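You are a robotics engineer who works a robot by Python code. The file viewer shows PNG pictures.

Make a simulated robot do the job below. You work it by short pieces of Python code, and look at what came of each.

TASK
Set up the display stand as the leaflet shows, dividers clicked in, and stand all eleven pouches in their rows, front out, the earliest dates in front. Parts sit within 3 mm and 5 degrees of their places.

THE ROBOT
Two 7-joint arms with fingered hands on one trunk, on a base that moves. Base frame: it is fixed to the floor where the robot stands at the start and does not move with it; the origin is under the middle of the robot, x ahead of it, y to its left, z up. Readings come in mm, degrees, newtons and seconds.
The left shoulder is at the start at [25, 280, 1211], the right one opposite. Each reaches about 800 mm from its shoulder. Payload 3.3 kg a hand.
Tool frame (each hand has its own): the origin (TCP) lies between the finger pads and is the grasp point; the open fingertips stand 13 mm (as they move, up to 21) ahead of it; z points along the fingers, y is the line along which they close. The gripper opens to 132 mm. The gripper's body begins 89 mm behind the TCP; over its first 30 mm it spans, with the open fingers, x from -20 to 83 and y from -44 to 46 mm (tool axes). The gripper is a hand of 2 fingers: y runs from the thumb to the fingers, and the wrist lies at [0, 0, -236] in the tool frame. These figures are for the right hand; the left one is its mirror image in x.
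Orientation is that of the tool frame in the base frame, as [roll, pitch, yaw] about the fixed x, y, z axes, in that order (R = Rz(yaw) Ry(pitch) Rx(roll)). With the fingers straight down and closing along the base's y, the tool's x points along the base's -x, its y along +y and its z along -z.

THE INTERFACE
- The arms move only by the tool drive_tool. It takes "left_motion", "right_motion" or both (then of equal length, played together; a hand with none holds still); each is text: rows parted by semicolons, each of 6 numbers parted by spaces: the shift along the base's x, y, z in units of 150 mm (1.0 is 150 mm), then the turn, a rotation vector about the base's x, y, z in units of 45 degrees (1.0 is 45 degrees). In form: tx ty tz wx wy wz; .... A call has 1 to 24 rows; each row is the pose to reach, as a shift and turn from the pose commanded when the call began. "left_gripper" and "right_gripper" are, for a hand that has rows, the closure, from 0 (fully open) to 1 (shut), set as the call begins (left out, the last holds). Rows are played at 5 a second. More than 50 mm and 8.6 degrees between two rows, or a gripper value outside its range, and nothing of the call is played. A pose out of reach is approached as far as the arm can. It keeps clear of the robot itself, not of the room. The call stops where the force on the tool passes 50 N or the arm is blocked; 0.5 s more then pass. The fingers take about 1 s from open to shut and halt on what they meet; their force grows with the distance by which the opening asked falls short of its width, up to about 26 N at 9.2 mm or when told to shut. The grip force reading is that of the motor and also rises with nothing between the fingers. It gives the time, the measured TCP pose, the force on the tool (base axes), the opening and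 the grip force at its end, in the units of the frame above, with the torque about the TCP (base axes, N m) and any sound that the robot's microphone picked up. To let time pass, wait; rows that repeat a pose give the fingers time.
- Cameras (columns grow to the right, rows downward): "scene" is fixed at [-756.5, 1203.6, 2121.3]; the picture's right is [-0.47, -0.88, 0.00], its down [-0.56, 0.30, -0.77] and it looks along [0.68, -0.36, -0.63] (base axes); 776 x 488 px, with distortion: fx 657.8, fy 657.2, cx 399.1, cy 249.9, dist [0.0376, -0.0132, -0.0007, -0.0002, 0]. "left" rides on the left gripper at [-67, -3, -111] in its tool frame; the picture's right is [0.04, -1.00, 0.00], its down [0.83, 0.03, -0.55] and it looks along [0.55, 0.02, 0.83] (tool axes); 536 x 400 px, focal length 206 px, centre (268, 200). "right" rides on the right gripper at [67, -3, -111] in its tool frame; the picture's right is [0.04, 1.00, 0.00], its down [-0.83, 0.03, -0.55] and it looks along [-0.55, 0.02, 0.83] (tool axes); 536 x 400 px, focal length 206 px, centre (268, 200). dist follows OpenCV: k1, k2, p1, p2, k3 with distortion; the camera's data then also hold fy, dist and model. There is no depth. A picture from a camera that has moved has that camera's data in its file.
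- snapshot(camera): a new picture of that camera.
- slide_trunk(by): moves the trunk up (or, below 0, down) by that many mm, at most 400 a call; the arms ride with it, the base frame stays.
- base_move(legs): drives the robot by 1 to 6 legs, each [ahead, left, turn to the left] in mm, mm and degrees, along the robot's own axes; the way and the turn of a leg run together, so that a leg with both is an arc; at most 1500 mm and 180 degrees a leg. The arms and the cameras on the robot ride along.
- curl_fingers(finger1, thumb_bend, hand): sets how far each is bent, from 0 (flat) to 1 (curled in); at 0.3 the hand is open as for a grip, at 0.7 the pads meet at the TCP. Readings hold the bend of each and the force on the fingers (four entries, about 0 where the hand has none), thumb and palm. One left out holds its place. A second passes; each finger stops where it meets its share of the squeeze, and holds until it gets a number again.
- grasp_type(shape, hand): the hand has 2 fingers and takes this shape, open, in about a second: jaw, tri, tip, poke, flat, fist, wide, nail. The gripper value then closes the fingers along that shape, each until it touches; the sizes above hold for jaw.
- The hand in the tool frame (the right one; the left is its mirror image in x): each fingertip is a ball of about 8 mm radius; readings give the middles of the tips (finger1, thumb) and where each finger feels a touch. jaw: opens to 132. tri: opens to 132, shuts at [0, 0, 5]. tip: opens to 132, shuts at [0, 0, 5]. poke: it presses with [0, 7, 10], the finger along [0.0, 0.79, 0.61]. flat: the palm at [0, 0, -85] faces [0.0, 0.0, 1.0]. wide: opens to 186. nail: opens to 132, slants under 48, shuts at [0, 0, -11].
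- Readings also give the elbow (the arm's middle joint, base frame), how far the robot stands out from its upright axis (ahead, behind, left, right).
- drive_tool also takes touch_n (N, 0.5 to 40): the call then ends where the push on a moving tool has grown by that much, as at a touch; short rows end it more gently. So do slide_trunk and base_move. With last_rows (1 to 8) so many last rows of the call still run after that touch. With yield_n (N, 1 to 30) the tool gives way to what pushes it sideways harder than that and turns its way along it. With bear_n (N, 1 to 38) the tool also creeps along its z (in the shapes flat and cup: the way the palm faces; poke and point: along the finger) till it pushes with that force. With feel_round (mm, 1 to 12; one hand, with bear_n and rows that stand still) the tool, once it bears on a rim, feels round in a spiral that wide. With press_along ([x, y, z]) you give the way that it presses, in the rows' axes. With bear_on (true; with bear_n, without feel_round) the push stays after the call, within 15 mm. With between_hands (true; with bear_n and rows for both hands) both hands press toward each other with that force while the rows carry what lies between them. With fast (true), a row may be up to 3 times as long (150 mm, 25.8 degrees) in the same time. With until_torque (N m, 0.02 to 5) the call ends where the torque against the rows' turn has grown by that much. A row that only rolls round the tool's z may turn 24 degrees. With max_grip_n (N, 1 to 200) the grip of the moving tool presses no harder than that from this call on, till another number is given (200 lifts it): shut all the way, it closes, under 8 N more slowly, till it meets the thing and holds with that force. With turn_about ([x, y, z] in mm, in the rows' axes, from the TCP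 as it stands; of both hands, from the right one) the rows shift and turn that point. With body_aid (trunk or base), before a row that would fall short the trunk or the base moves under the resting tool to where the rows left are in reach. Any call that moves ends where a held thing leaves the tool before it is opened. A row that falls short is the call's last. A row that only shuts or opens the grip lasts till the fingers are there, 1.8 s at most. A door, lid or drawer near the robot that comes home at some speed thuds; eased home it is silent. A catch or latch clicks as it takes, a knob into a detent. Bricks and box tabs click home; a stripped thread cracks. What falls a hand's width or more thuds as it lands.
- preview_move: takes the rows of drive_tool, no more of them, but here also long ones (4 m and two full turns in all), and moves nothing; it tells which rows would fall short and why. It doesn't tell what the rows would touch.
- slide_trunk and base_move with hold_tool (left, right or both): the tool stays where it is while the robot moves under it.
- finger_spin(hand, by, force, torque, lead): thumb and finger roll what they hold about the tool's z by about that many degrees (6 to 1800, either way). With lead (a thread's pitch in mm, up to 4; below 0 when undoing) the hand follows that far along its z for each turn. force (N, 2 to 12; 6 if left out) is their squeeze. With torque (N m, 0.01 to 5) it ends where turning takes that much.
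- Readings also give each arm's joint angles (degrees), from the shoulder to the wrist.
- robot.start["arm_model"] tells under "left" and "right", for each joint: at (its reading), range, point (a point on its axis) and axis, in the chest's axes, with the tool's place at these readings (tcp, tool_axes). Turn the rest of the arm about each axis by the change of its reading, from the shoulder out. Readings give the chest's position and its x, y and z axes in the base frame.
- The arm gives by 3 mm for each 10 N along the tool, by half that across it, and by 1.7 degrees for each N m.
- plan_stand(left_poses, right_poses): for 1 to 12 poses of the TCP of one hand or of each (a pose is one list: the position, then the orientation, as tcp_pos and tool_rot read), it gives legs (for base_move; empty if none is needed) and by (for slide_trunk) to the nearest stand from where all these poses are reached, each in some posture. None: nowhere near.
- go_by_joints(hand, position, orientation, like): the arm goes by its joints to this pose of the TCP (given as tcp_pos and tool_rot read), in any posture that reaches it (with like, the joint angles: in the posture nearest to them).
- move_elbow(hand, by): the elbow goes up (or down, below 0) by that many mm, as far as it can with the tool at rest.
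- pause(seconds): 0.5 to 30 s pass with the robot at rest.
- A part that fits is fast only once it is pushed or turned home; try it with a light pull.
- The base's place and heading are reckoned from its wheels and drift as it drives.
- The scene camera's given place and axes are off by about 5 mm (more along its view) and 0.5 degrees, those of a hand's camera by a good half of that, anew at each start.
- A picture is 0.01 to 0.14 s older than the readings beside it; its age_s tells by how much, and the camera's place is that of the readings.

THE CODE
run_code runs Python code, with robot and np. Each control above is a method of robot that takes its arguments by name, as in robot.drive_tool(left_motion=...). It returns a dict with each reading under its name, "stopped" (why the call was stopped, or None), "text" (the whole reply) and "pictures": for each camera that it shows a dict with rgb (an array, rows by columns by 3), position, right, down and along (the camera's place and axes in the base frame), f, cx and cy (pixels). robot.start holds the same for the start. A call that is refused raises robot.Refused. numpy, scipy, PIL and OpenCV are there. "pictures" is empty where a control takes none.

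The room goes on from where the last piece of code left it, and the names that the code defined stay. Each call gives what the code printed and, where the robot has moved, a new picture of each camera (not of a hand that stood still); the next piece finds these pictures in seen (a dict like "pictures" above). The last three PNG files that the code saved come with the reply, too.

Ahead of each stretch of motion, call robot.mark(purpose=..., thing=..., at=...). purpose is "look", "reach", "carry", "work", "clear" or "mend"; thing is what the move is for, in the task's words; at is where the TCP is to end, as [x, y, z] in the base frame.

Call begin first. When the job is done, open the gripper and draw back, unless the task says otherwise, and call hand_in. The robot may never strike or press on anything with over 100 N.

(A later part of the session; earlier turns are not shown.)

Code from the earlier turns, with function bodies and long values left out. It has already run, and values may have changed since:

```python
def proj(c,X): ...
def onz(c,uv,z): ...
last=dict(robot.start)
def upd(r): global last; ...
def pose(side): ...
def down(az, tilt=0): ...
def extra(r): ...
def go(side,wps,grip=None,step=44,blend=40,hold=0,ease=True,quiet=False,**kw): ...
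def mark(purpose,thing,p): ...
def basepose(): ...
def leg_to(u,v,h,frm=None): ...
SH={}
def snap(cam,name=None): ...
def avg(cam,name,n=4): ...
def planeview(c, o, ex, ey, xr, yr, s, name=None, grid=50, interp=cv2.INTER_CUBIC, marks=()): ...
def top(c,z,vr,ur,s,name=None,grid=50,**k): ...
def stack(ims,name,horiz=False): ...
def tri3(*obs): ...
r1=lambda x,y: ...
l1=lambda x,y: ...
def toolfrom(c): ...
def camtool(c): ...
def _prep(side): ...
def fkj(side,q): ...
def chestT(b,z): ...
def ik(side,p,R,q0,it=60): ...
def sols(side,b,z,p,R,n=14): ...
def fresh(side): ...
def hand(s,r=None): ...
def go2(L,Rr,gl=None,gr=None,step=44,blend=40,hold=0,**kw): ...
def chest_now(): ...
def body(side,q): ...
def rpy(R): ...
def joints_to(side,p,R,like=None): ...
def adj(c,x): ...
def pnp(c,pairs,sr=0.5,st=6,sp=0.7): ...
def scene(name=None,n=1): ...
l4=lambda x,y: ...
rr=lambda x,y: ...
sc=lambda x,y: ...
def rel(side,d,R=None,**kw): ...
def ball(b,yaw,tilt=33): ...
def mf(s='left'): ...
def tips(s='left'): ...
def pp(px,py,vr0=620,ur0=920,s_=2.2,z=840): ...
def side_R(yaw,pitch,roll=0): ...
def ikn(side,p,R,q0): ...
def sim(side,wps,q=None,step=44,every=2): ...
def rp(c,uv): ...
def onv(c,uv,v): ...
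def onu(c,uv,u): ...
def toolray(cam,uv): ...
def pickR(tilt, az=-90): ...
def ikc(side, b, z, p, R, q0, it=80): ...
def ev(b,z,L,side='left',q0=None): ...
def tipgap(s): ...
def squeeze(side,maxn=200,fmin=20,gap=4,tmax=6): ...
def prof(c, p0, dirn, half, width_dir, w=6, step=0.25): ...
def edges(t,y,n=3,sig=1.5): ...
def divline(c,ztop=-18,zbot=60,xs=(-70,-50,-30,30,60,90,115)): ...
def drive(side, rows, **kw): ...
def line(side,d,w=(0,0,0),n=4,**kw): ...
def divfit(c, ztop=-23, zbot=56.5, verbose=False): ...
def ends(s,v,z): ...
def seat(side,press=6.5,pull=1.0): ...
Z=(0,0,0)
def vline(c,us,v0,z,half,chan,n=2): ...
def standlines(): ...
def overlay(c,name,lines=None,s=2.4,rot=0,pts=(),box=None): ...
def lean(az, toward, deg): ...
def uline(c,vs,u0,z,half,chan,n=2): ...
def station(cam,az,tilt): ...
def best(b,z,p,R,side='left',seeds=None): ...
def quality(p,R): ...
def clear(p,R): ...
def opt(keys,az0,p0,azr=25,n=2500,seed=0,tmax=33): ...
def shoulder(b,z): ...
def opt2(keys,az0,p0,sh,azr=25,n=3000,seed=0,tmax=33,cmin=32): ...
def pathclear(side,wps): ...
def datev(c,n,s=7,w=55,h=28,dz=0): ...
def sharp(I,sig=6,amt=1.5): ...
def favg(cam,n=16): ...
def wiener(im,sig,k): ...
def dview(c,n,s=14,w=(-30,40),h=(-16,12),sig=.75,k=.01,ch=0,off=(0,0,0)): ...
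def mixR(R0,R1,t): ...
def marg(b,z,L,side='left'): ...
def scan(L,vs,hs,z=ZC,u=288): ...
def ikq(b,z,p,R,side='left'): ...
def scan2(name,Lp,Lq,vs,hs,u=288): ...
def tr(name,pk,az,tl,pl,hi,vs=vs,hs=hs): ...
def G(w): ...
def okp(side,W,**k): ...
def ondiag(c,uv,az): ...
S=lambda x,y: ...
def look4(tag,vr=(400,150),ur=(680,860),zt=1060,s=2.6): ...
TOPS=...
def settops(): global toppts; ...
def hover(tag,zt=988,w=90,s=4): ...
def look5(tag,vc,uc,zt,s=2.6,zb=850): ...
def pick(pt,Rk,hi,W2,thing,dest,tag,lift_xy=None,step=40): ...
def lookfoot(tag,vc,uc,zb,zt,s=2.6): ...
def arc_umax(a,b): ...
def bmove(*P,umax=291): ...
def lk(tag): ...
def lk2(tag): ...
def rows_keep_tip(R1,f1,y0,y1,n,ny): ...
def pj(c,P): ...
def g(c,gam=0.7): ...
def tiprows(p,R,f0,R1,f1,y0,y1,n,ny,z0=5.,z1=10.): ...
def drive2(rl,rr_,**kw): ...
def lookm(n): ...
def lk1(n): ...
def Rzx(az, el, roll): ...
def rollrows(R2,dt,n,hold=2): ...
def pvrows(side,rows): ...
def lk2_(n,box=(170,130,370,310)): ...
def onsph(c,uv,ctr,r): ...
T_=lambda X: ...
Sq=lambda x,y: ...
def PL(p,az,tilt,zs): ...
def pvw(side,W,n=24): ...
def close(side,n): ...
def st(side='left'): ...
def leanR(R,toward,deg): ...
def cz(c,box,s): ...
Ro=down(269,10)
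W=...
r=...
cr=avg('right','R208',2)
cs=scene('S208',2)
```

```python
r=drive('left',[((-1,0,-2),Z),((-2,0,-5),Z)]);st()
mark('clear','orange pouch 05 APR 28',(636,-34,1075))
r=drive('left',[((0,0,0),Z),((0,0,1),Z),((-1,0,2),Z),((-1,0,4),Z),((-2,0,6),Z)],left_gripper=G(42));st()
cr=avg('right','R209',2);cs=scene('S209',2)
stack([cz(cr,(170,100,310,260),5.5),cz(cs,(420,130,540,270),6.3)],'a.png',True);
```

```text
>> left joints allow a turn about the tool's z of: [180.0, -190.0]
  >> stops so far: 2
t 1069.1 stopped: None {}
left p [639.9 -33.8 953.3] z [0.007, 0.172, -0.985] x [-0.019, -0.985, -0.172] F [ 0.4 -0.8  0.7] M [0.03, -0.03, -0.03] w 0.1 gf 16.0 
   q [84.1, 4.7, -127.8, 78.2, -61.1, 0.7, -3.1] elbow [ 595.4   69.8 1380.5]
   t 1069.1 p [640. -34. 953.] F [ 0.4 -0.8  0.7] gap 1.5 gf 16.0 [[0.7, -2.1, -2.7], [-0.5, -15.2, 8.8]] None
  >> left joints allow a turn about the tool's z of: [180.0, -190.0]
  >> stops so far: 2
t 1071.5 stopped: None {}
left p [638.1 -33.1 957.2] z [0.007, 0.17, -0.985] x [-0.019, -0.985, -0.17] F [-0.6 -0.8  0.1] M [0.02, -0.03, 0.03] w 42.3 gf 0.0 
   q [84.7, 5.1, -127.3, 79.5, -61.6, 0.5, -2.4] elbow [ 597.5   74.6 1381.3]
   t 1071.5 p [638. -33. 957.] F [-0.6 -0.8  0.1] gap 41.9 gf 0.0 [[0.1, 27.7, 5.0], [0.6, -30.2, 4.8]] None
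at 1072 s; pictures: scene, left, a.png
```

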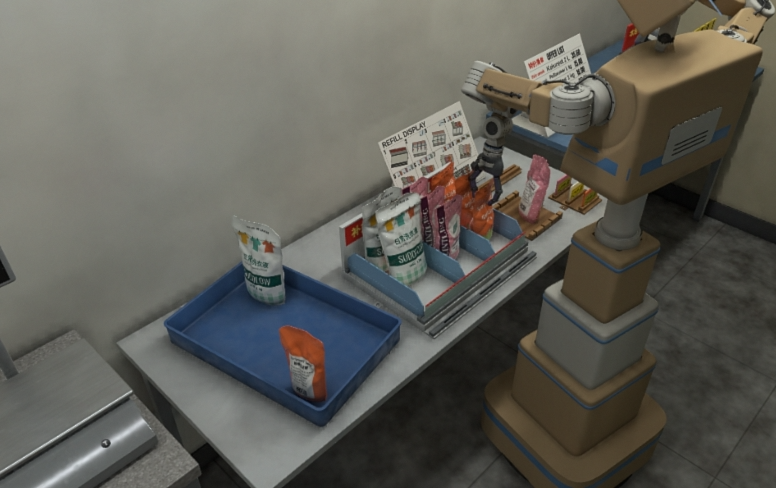

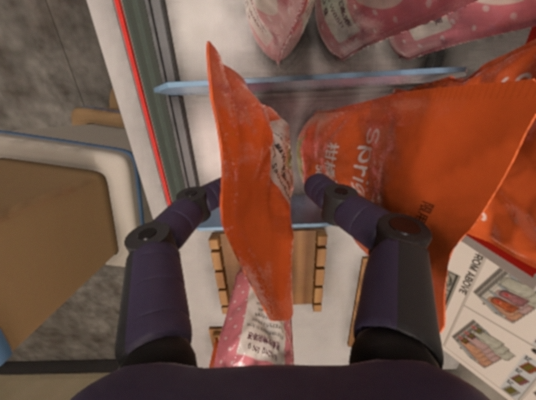

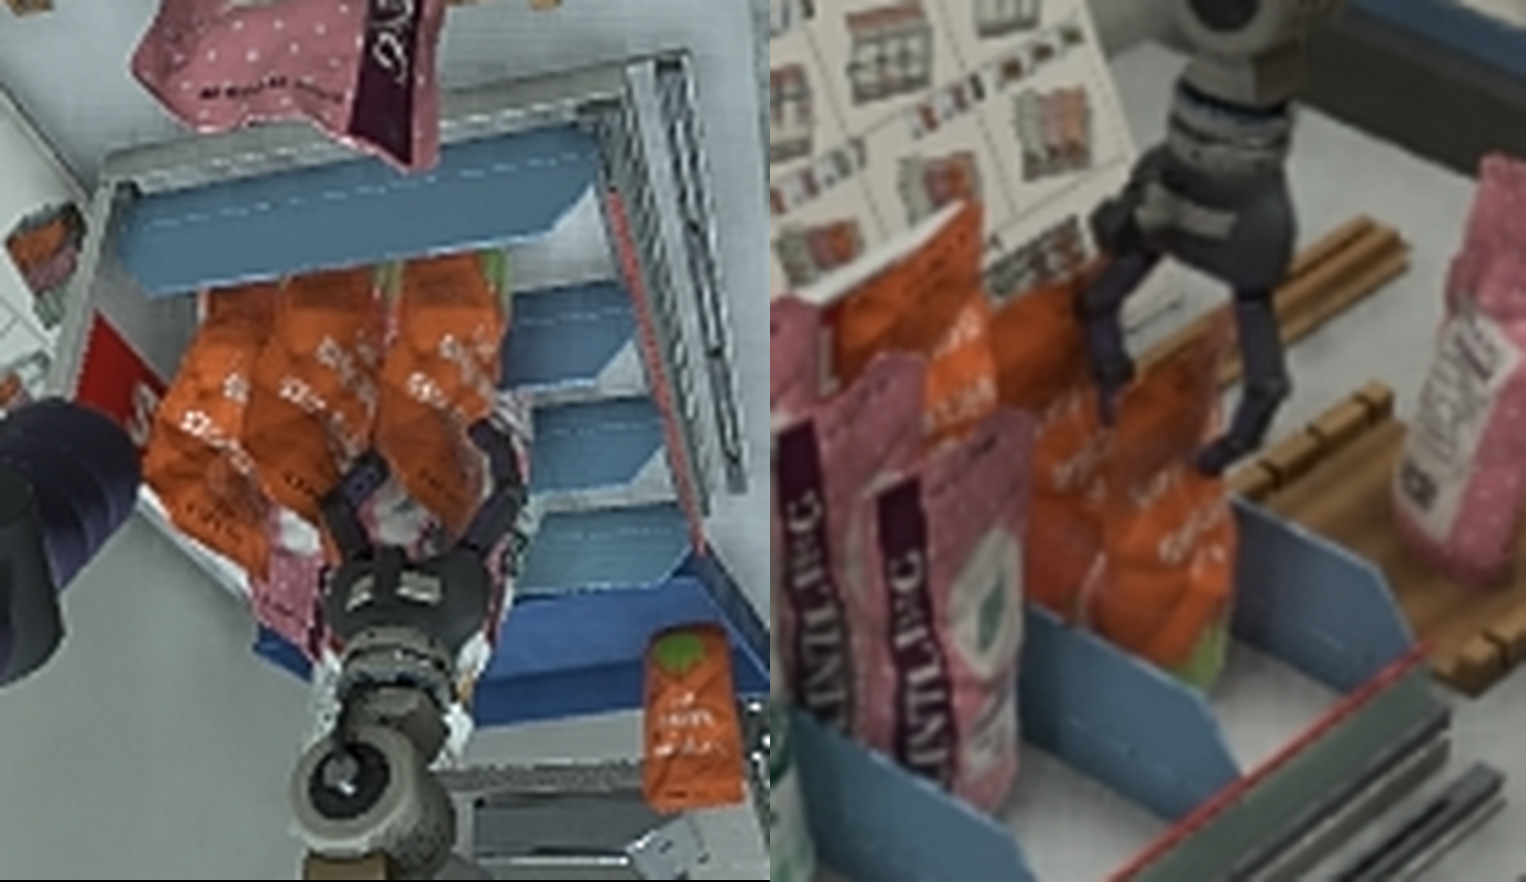

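```python
r=go('left',[((635,-33,1000),Ro),((625,0,1090),Ro)],step=24,quiet=True);st()
cl=avg('left','L210',2)
stack([top(cl,1012,(200,-150),(500,850),2.4,None,20),top(cl,850,(200,-150),(500,850),2.4,None,20)],'a.png',True);print(cl['position'])
```

```text
>> left joints allow a turn about the tool's z of: [180.0, -160.0]
  >> stops so far: 2
   t 1073.6 p [ 624.   -1. 1091.] F [-0.4 -0.9  0.3] gap 41.9 gf 0.1 [[0.1, 27.7, 5.0], [0.6, -30.2, 4.8]] None
[ 627.7   44.5 1211.1]
at 1074 s; pictures: scene, left, a.png
```

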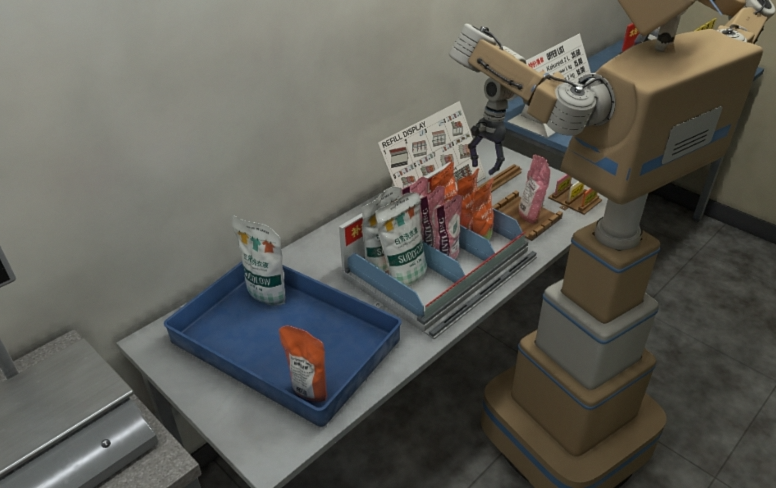

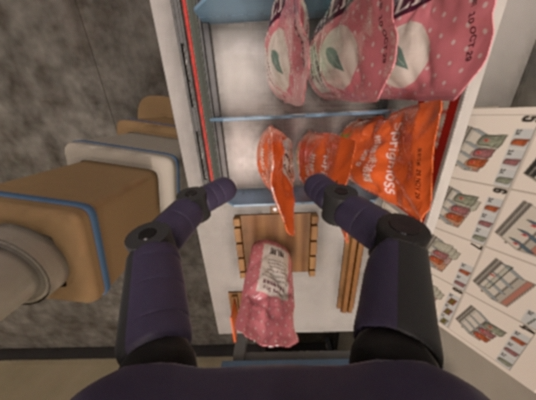

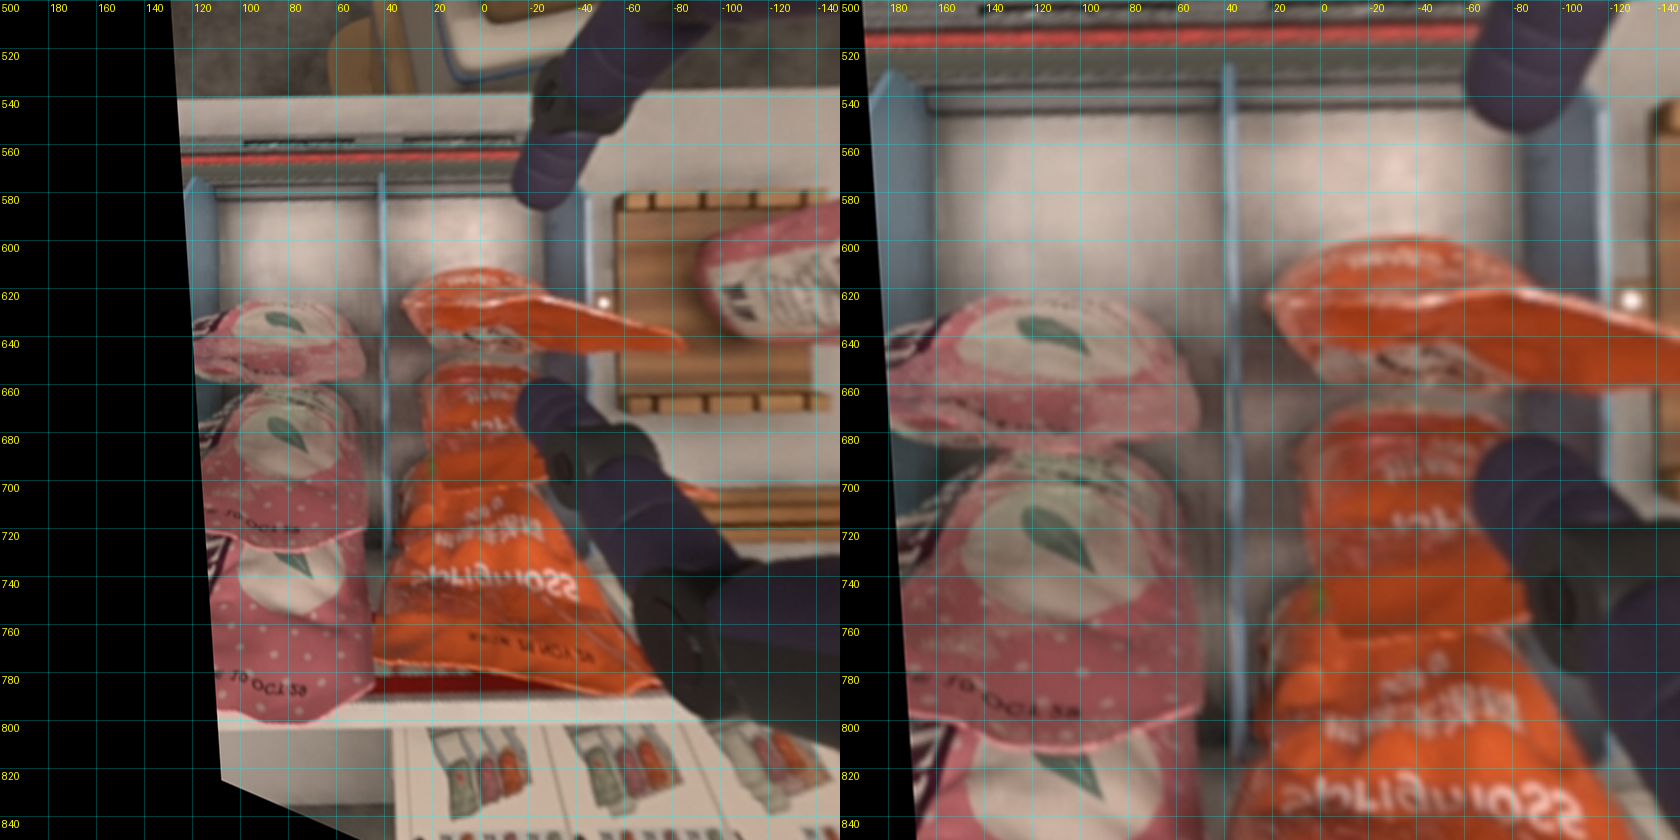

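```python
TOPS['O4']=((627,30),(645,-88),1012);settops()
for t in(12,16):
  for b in[(288,340,-24),(288,370,-22),(288,340,-20)]:
    print(t,b,marg(b,1432,PL((950,590),191,t,(975,1095))),marg(b,1432,[(np.array([850,560,1115.]),down(215,t)),(np.array([740,490,1115.]),down(262,t))]))
  for b in[(140,110,-22),(160,130,-22),(180,130,-20),(200,160,-20)]:
    print(t,b,marg(b,1432,PL((590,269),269,t,(998,1115))))
```

```text
12 (288, 340, -24) 21 14
12 (288, 370, -22) -99 15
12 (288, 340, -20) -99 15
12 (140, 110, -22) 14
12 (160, 130, -22) 16
12 (180, 130, -20) 17
12 (200, 160, -20) 18
16 (288, 340, -24) 22 13
16 (288, 370, -22) 22 14
16 (288, 340, -20) 23 14
16 (140, 110, -22) 14
16 (160, 130, -22) 15
16 (180, 130, -20) 16
16 (200, 160, -20) 16
at 1074 s; pictures: none, as the robot has not moved
```

```python
mark('reach','white pouch 09 JAN 28',(950,590,975))
r=go('left',[((625,30,1130),down(258,12))],quiet=True,grip=G(66));st()
ok=bmove(286,340,-23);st()
Ro=down(191,15)
W=[((830,520,1125),down(215,15)),((948,590,1098),Ro)]
print(pathclear('left',W))
if ok and pvw('left',W):
    r=go('left',W,quiet=True);st()
    hover('211',1043,110,3.3)
```

```text
>> left joints allow a turn about the tool's z of: [170.0, -170.0]
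  >> stops so far: 2
   t 1074.5 p [ 625.   31. 1129.] F [ 0.3  1.  -1.1] gap 65.3 gf 0.1 [[-0.1, 40.5, 4.5], [1.0, -40.8, 4.4]] None
base None [290.5 332.1 -23. ] chest z 1428.5
   t 1077.6 p [ 703.  425. 1129.] F [-0.1  0.1  0.4] gap 66.2 gf 0.1 [[-0.1, 40.5, 4.5], [0.0, -41.7, 5.0]] None
[ 89.  92.  97. 104. 113. 123. 128. 113.  99.  85.  72.  61.  57.  53.  50.  49.  49.  47.]
every row is in reach
  >> left joints allow a turn about the tool's z of: [60.0, -320.0]
  >> stops so far: 2
   t 1080.4 p [ 949.  592. 1099.] F [-0.4 -0.5 -1.5] gap 66.2 gf 0.1 [[-0.1, 40.5, 4.5], [0.0, -41.7, 5.0]] None
cam [ 985.6  594.1 1221.8]
at 1080 s; pictures: scene, right, left, a.png
```

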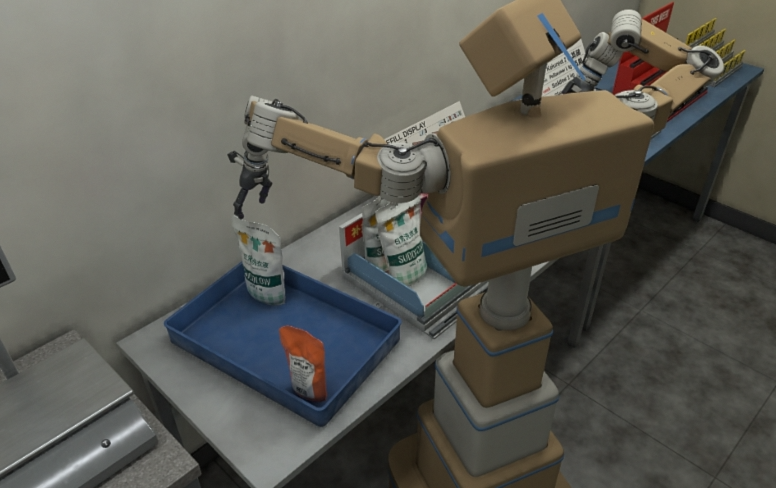

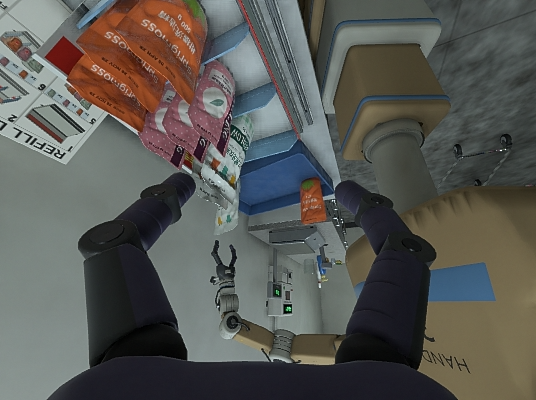

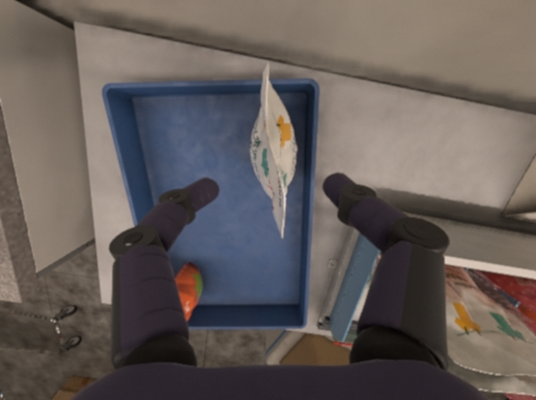

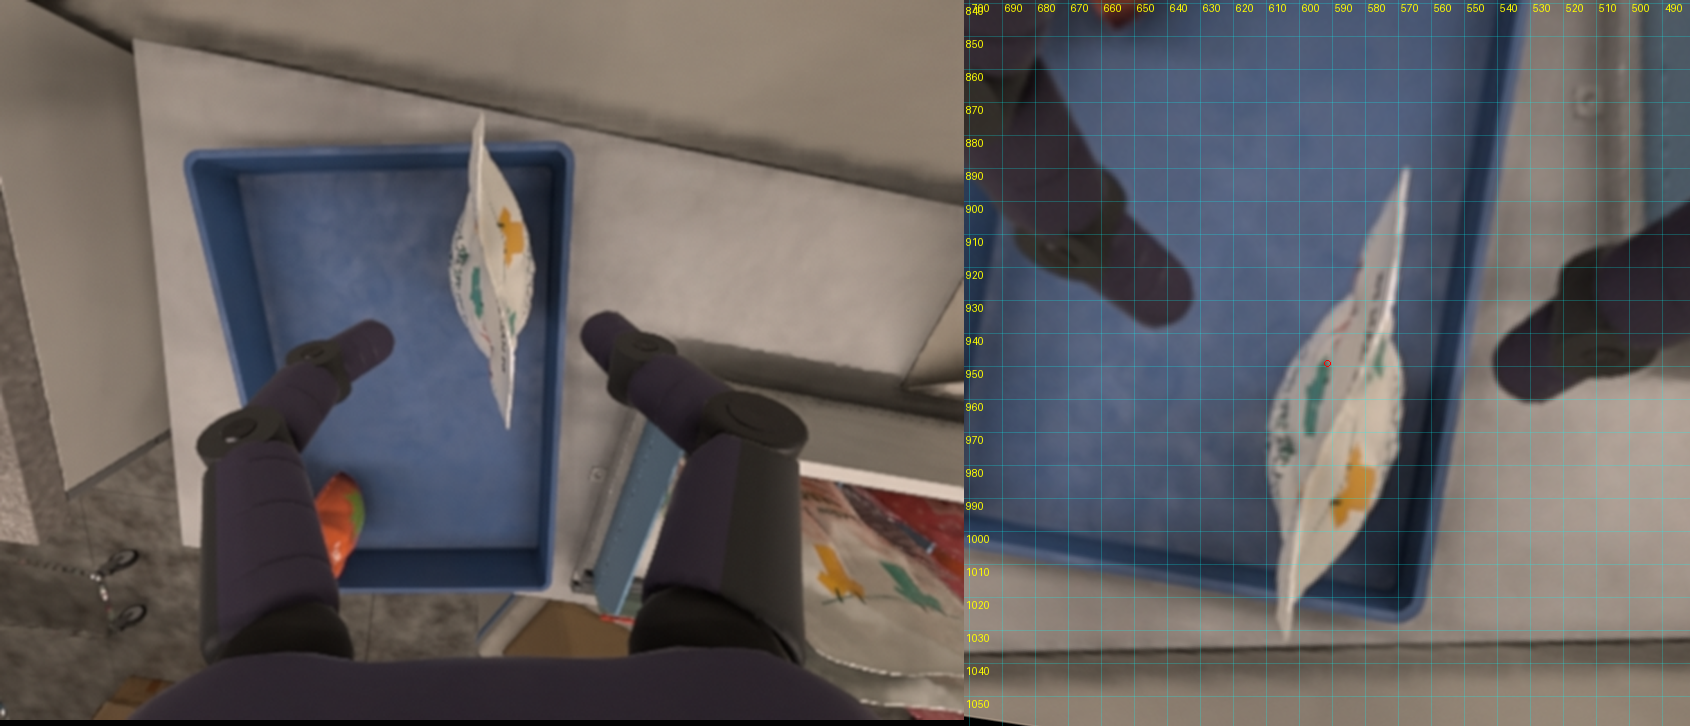

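```python
cl=SH['L211'];cs=SH['S209'];cr=avg('right','R211',3)
P=[onz(cl,(481/1.8-.5,113/1.8-.5),z) for z in(1028,1043)]+[onz(cl,(508/1.8-.5,429/1.8-.5),z) for z in(1028,1043)]+[onz(cl,(490/1.8-.5,275/1.8-.5),z) for z in(1028,1043)]
print(np.round(P))
stack([overlay(cs,None,[],9,box=(210,200,310,310),pts=P),overlay(cr,None,[],9,box=(185,170,275,260),pts=P)],'a.png',True);
```

```text
[[1037.  606. 1028.]
 [1033.  605. 1043.]
 [ 882.  565. 1028.]
 [ 890.  568. 1043.]
 [ 967.  590. 1028.]
 [ 969.  590. 1043.]]
at 1080 s; pictures: a.png
```

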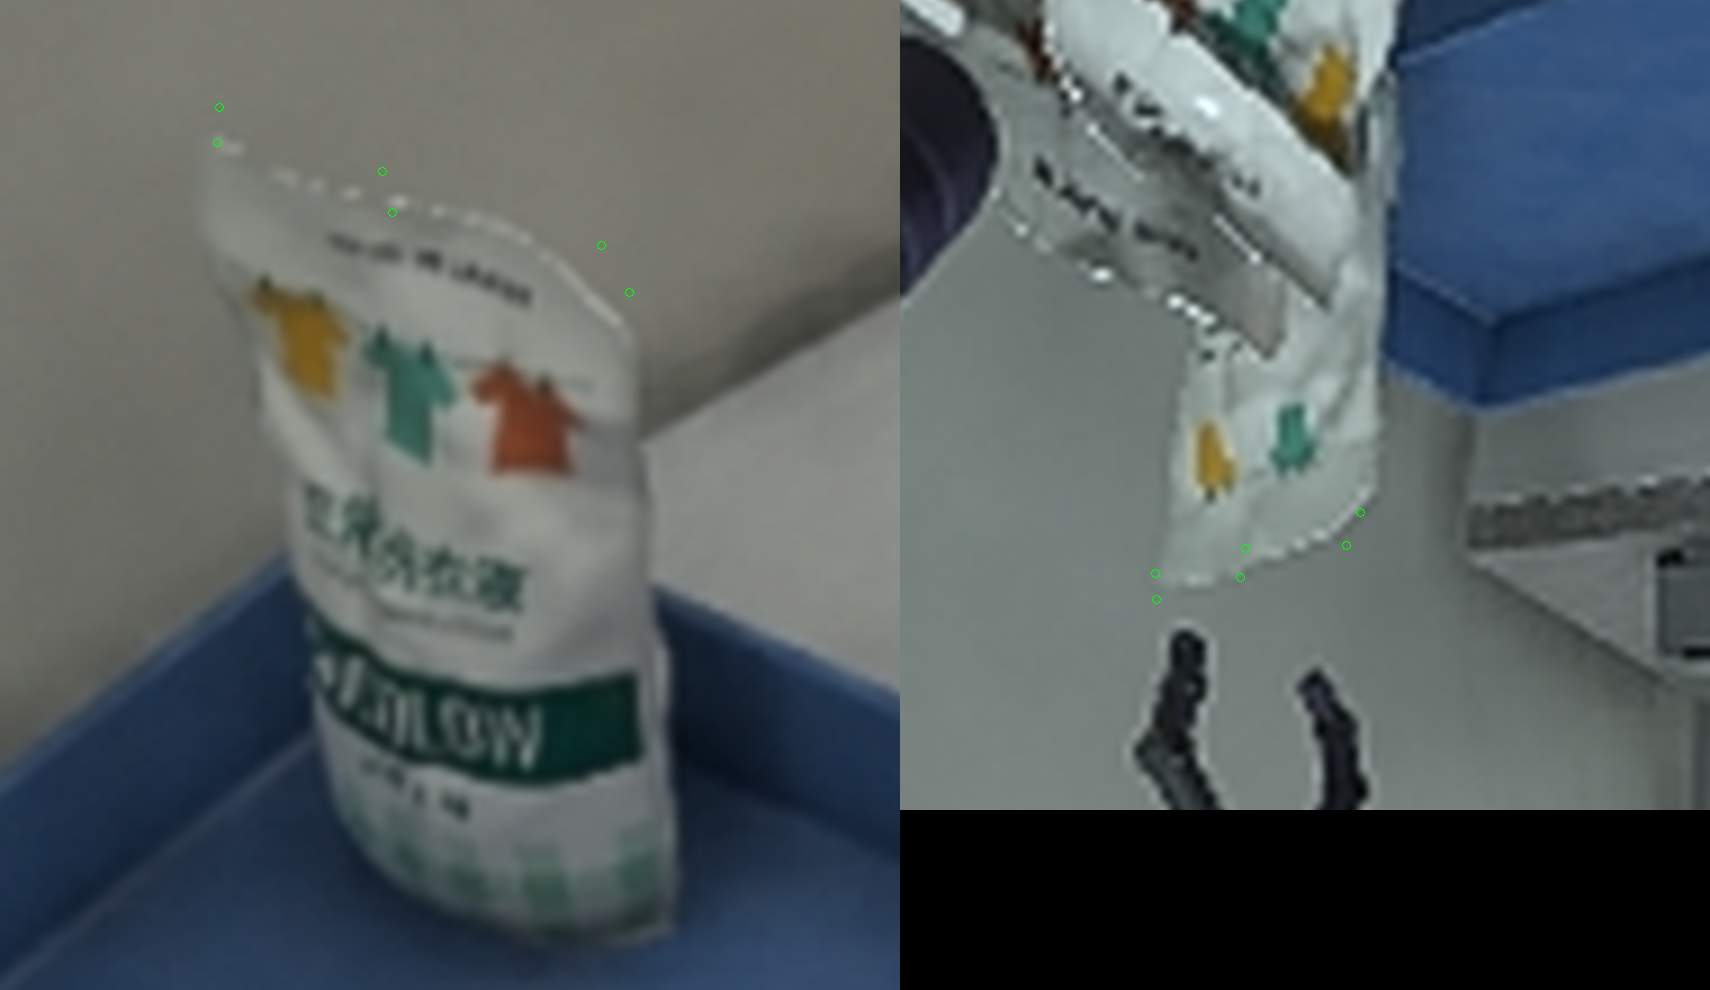

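```python
Ro=down(194,15)
r=go('left',[((955,586,1050),Ro),((953,586,966),Ro)],step=20,quiet=True,touch_n=3);st()
if not r['stopped']:
    snap('left','L212')
    close('left',26)
    mark('carry','white pouch 09 JAN 28',(590,269,998))
    r=go('left',[((951,586,1015),Ro)],step=14,quiet=True);st()
    cs=scene('S212');stack([cz(cs,(200,160,330,310),5),cz(SH['L212'],(100,0,436,400),1.9)],'a.png',True)
```

```text
>> left joints allow a turn about the tool's z of: [60.0, -360.0]
  >> stops so far: 2
   t 1086.7 p [954. 584. 965.] F [ 0.5  0.2 -0.8] gap 66.2 gf 0.2 [[-0.1, 40.5, 4.5], [0.0, -41.7, 5.0]] None
closed 1089.0 gap 6.8 gf 26.3 [[-0.1, 10.0, 3.1], [0.1, -12.8, 2.7]] [ 0.1 -0.3  0.3]
  >> left joints allow a turn about the tool's z of: [60.0, -360.0]
  >> stops so far: 2
   t 1091.5 p [ 951.  586. 1017.] F [ -0.3  -0.2 -11. ] gap 2.3 gf 25.7 [[0.4, 9.2, 4.6], [0.1, -9.0, 2.9]] None
at 1092 s; pictures: scene, left, a.png
```

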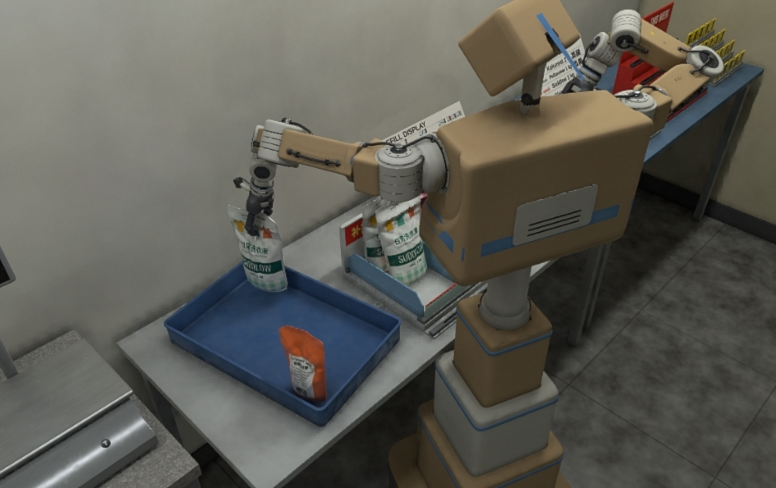

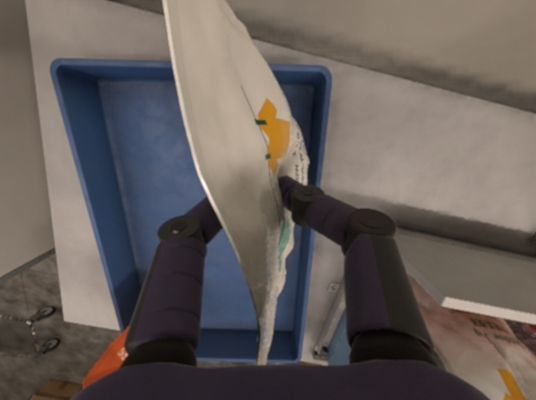

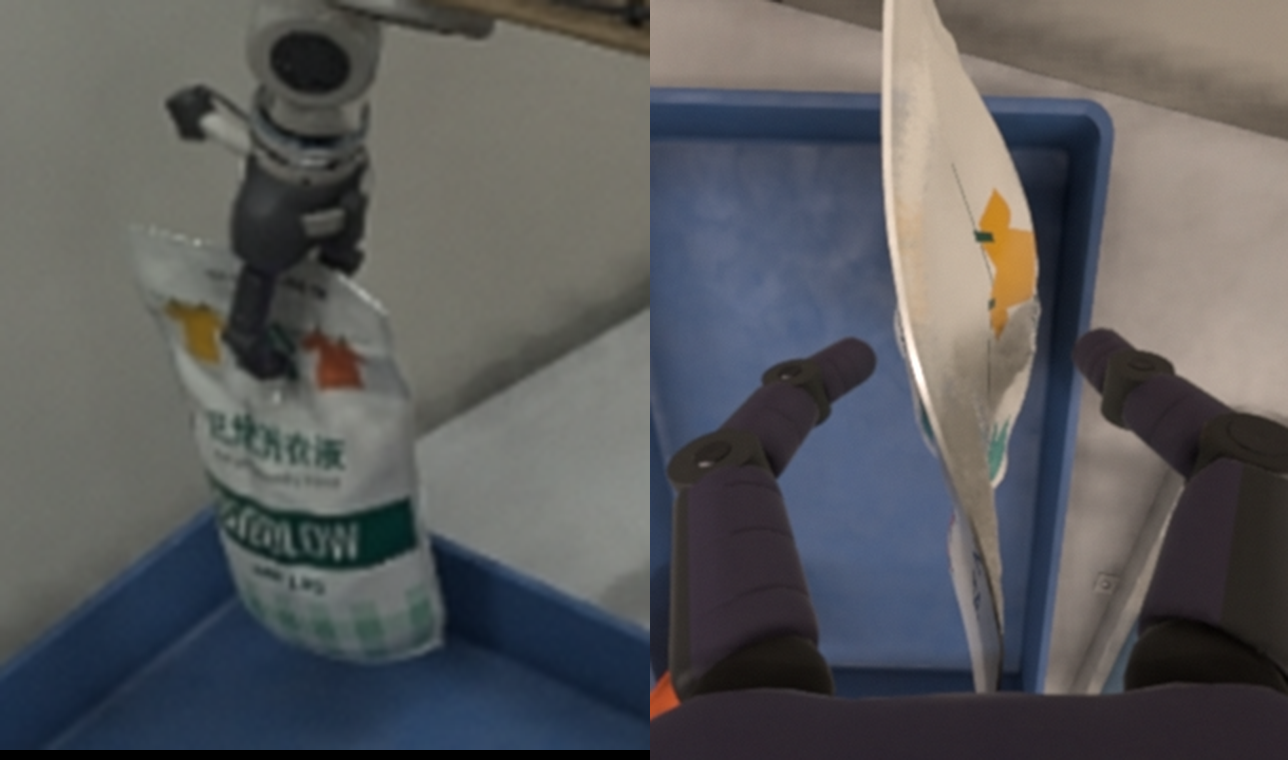

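```python
Ro=down(268,15)
W=[((935,582,1095),down(198,15)),((850,560,1115),down(222,15)),((740,490,1115),Ro)]
if pvw('left',W):
    r=go('left',W,quiet=True,step=36);st()
    if abs(last['left_ft_force'][2])>6:
        b=basepose();p=pose('left')[0];du=584-p[0];dv=269-p[1]
        ok=bmove((b[0]+du,b[1]-25,b[2]),(b[0]+du,b[1]+dv,b[2]));st()
        cr=snap('right','R213');cs=scene('S213');cl=snap('left','L213');p=pose('left')[0]
        mk=[(179,877),(360,877),(p[1],p[2])]
        B=planeview(cs,(p[0],0,0),(0,1,0),(0,0,1),(400,140),(1200,820),2.3,None,20,marks=mk)
        stack([cz(cr,(170,80,310,245),5.3),B],'a.png',True)
        stack([top(cl,877,(400,140),(480,750),3,None,20),top(cr,915,(400,140),(480,750),3,None,20)],'b.png',True);print(cl['position'],cr['position'])
```

```text
every row is in reach
  >> left joints allow a turn about the tool's z of: [180.0, -170.0]
  >> stops so far: 2
   t 1097.7 p [ 738.  488. 1116.] F [-0.2 -0.8 -9.8] gap 5.7 gf 25.9 [[-0.1, -8.0, -8.9], [-0.2, -19.8, 9.3]] None
base None [134.4 111.3 -23. ] chest z 1427.1
   t 1101.1 p [ 580.  266. 1116.] F [  0.3  -0.2 -10. ] gap 1.3 gf 26.3 [[-0.2, -5.6, -2.9], [0.6, -18.3, 8.8]] None
[ 584.6  301.4 1239.8] [ 233.8 -360.7 1324.5]
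at 1102 s; pictures: scene, right, left, a.png, b.png
```

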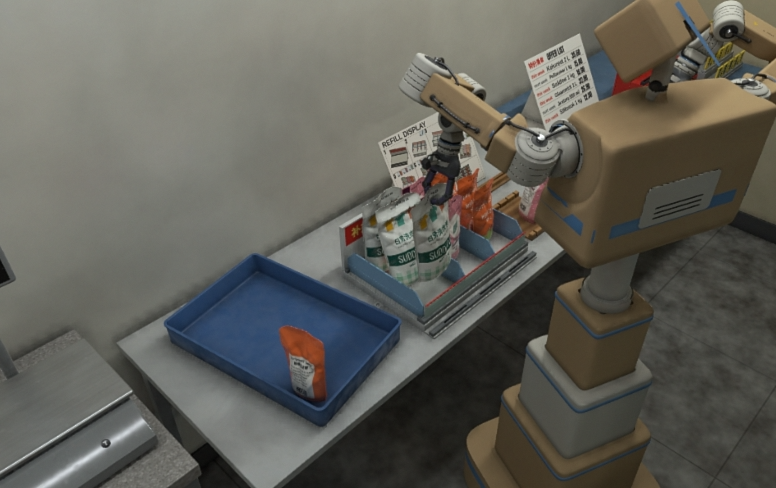

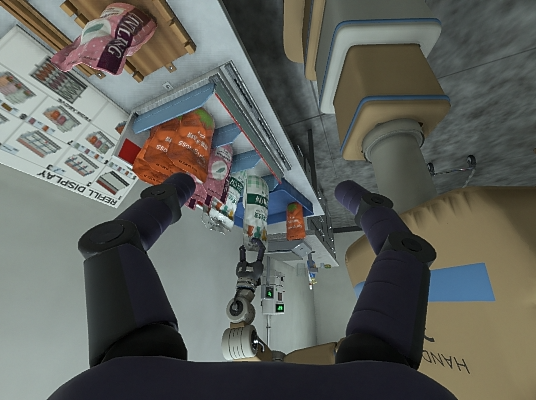

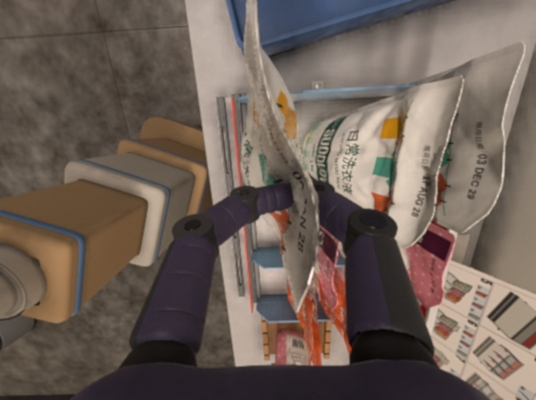

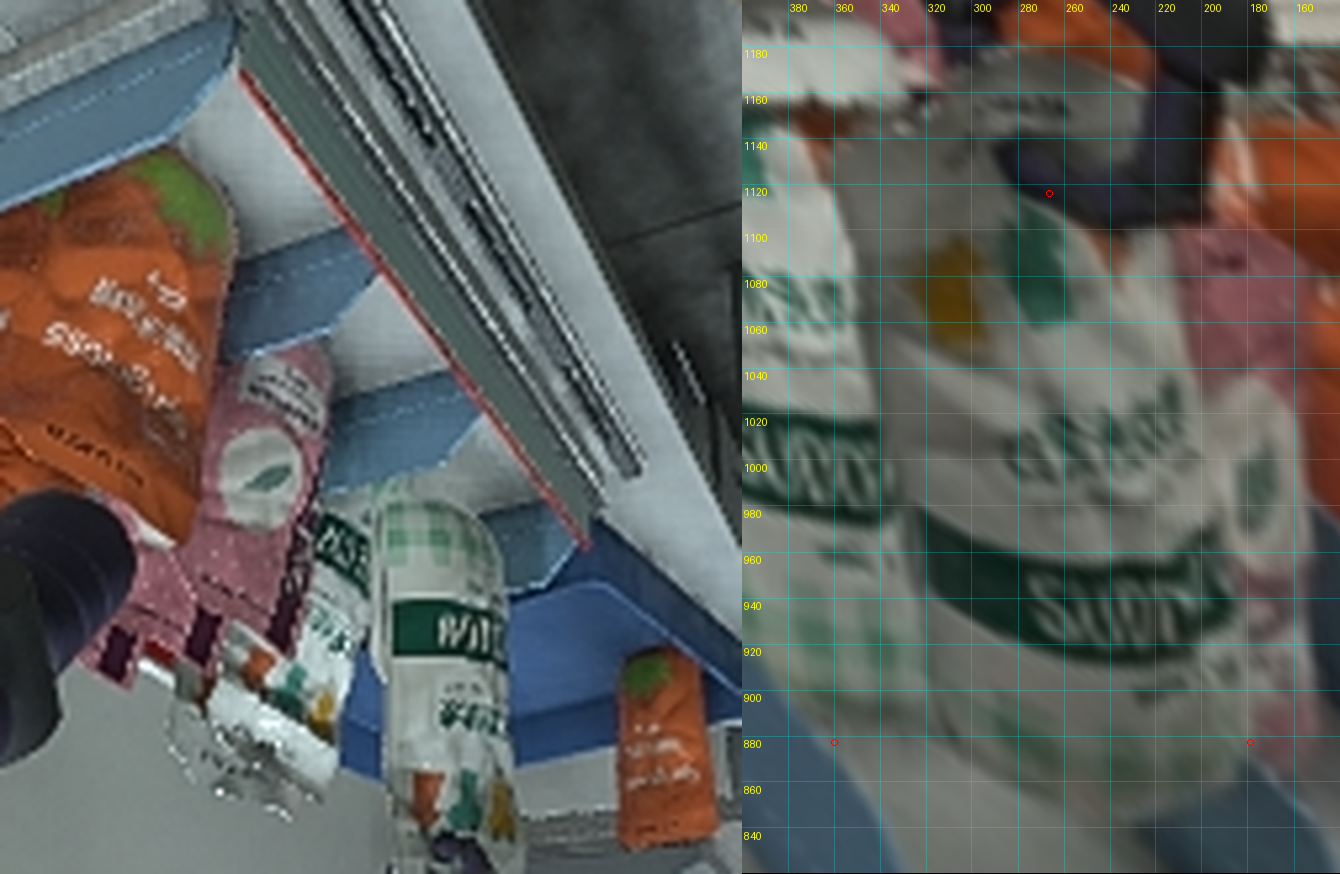

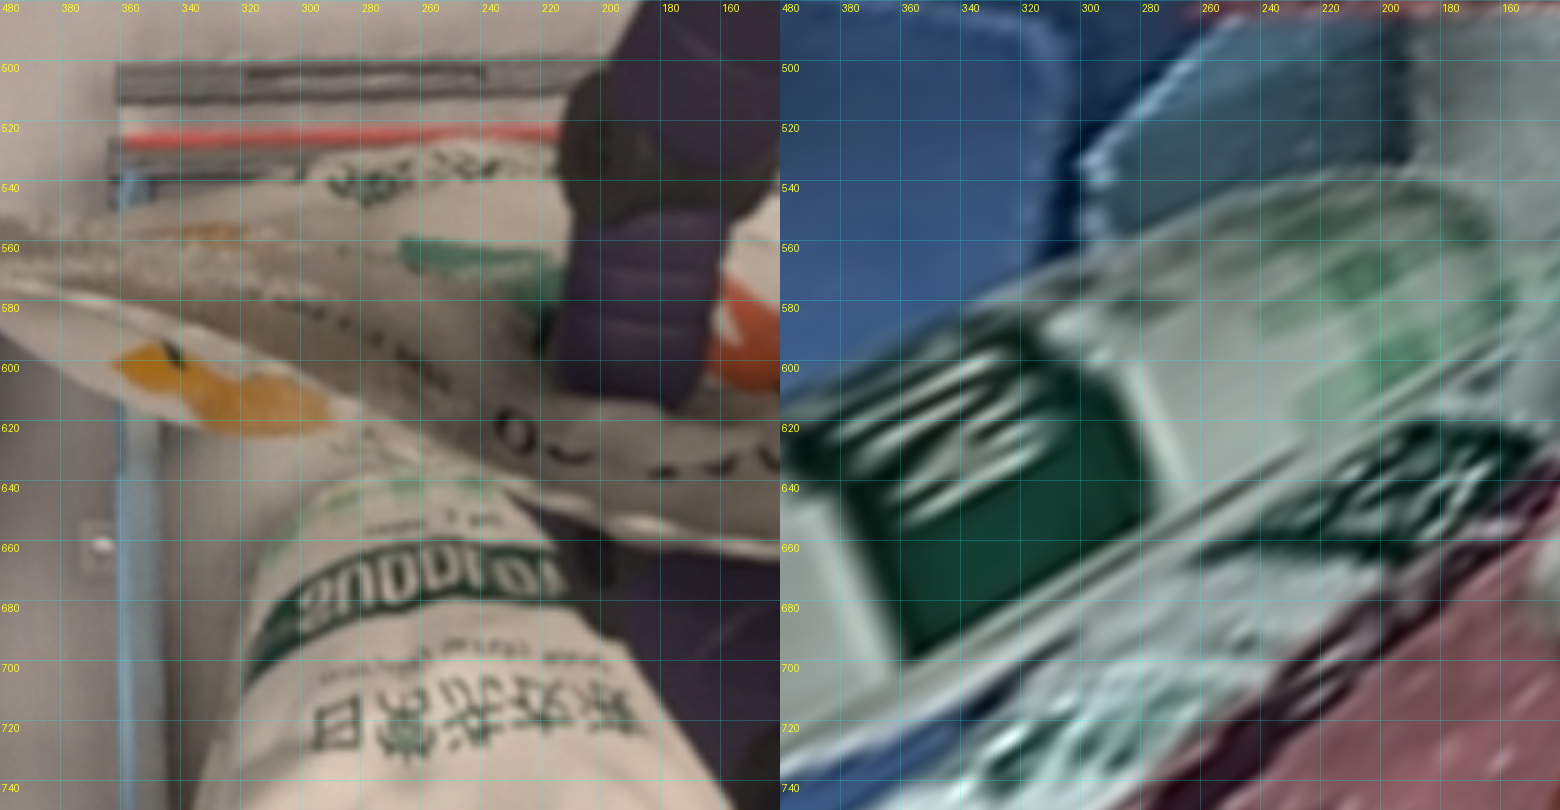

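```python
Ro=down(258,15)
r=go('left',[((584,267,1100),down(261,15)),((585,267,1062),Ro)],step=14,quiet=True);st()
if abs(last['left_ft_force'][2])>6:
    r=drive('left',[((0,0,-5*k),Z) for k in range(1,12)],touch_n=6);st()
cr=snap('right','R214');cs=scene('S214')
stack([cz(cr,(170,90,310,250),5.5),cz(cs,(360,170,480,310),6.3)],'a.png',True);
```

```text
>> left joints allow a turn about the tool's z of: [170.0, -180.0]
  >> stops so far: 2
   t 1105.7 p [ 586.  267. 1064.] F [ 1.   3.7 -1. ] gap 4.6 gf 26.0 [[-0.5, -4.3, -6.3], [0.6, -18.3, 8.8]] None
at 1106 s; pictures: scene, left, a.png
```

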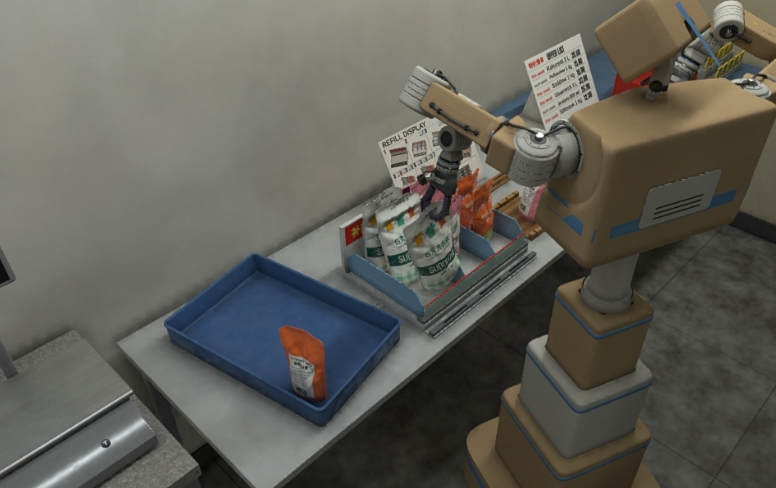

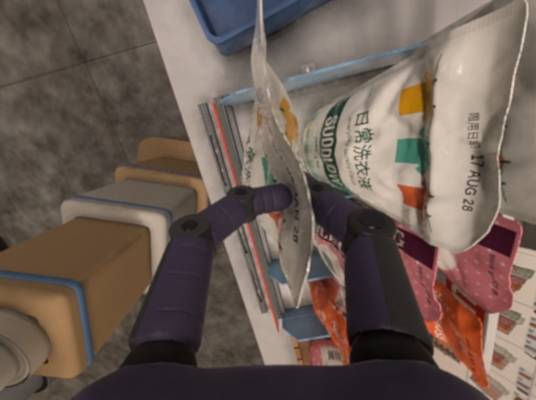

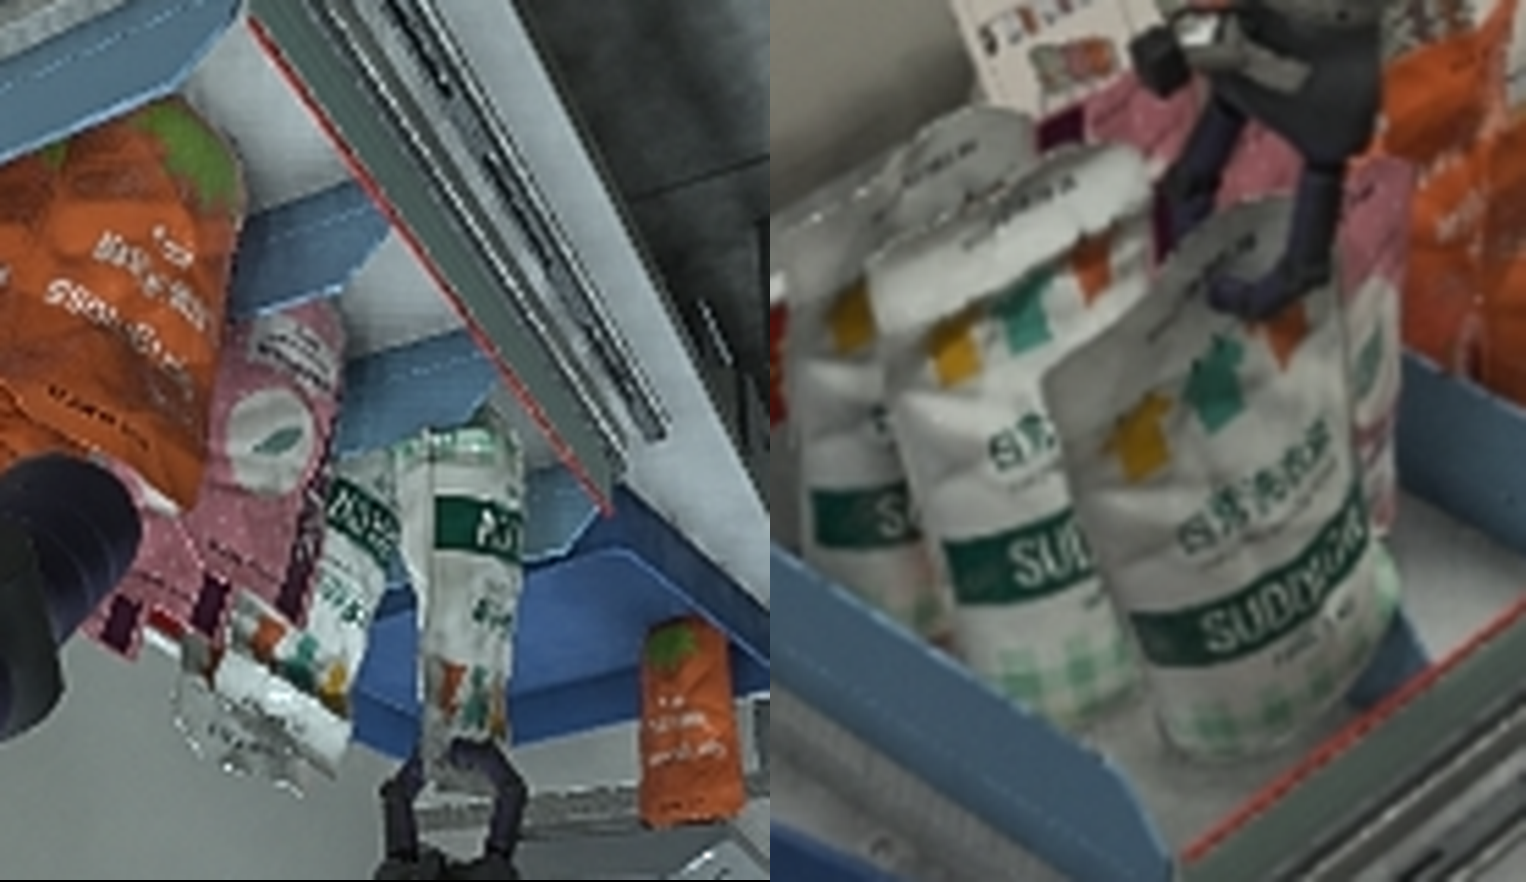

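```python
for z in(877,885):print('right corner',onz(cr,(247.7,168),z).round())
for z in(810,830,850):print('left corner',onz(cs,(422.2,287.7),z).round())
p=pose('left')[0];mk=[(179,877),(360,877),(p[1],p[2])]
A=planeview(cs,(582,0,0),(0,1,0),(0,0,1),(400,120),(1130,780),2.6,None,20,marks=mk)
B=planeview(SH['S213'],(582,0,0),(0,1,0),(0,0,1),(400,120),(1180,830),2.6,None,20,marks=mk)
stack([A,B],'a.png',True);
```

```text
right corner [576. 172. 877.]
right corner [569. 162. 885.]
left corner [603. 284. 810.]
left corner [589. 301. 830.]
left corner [574. 318. 850.]
at 1106 s; pictures: a.png
```

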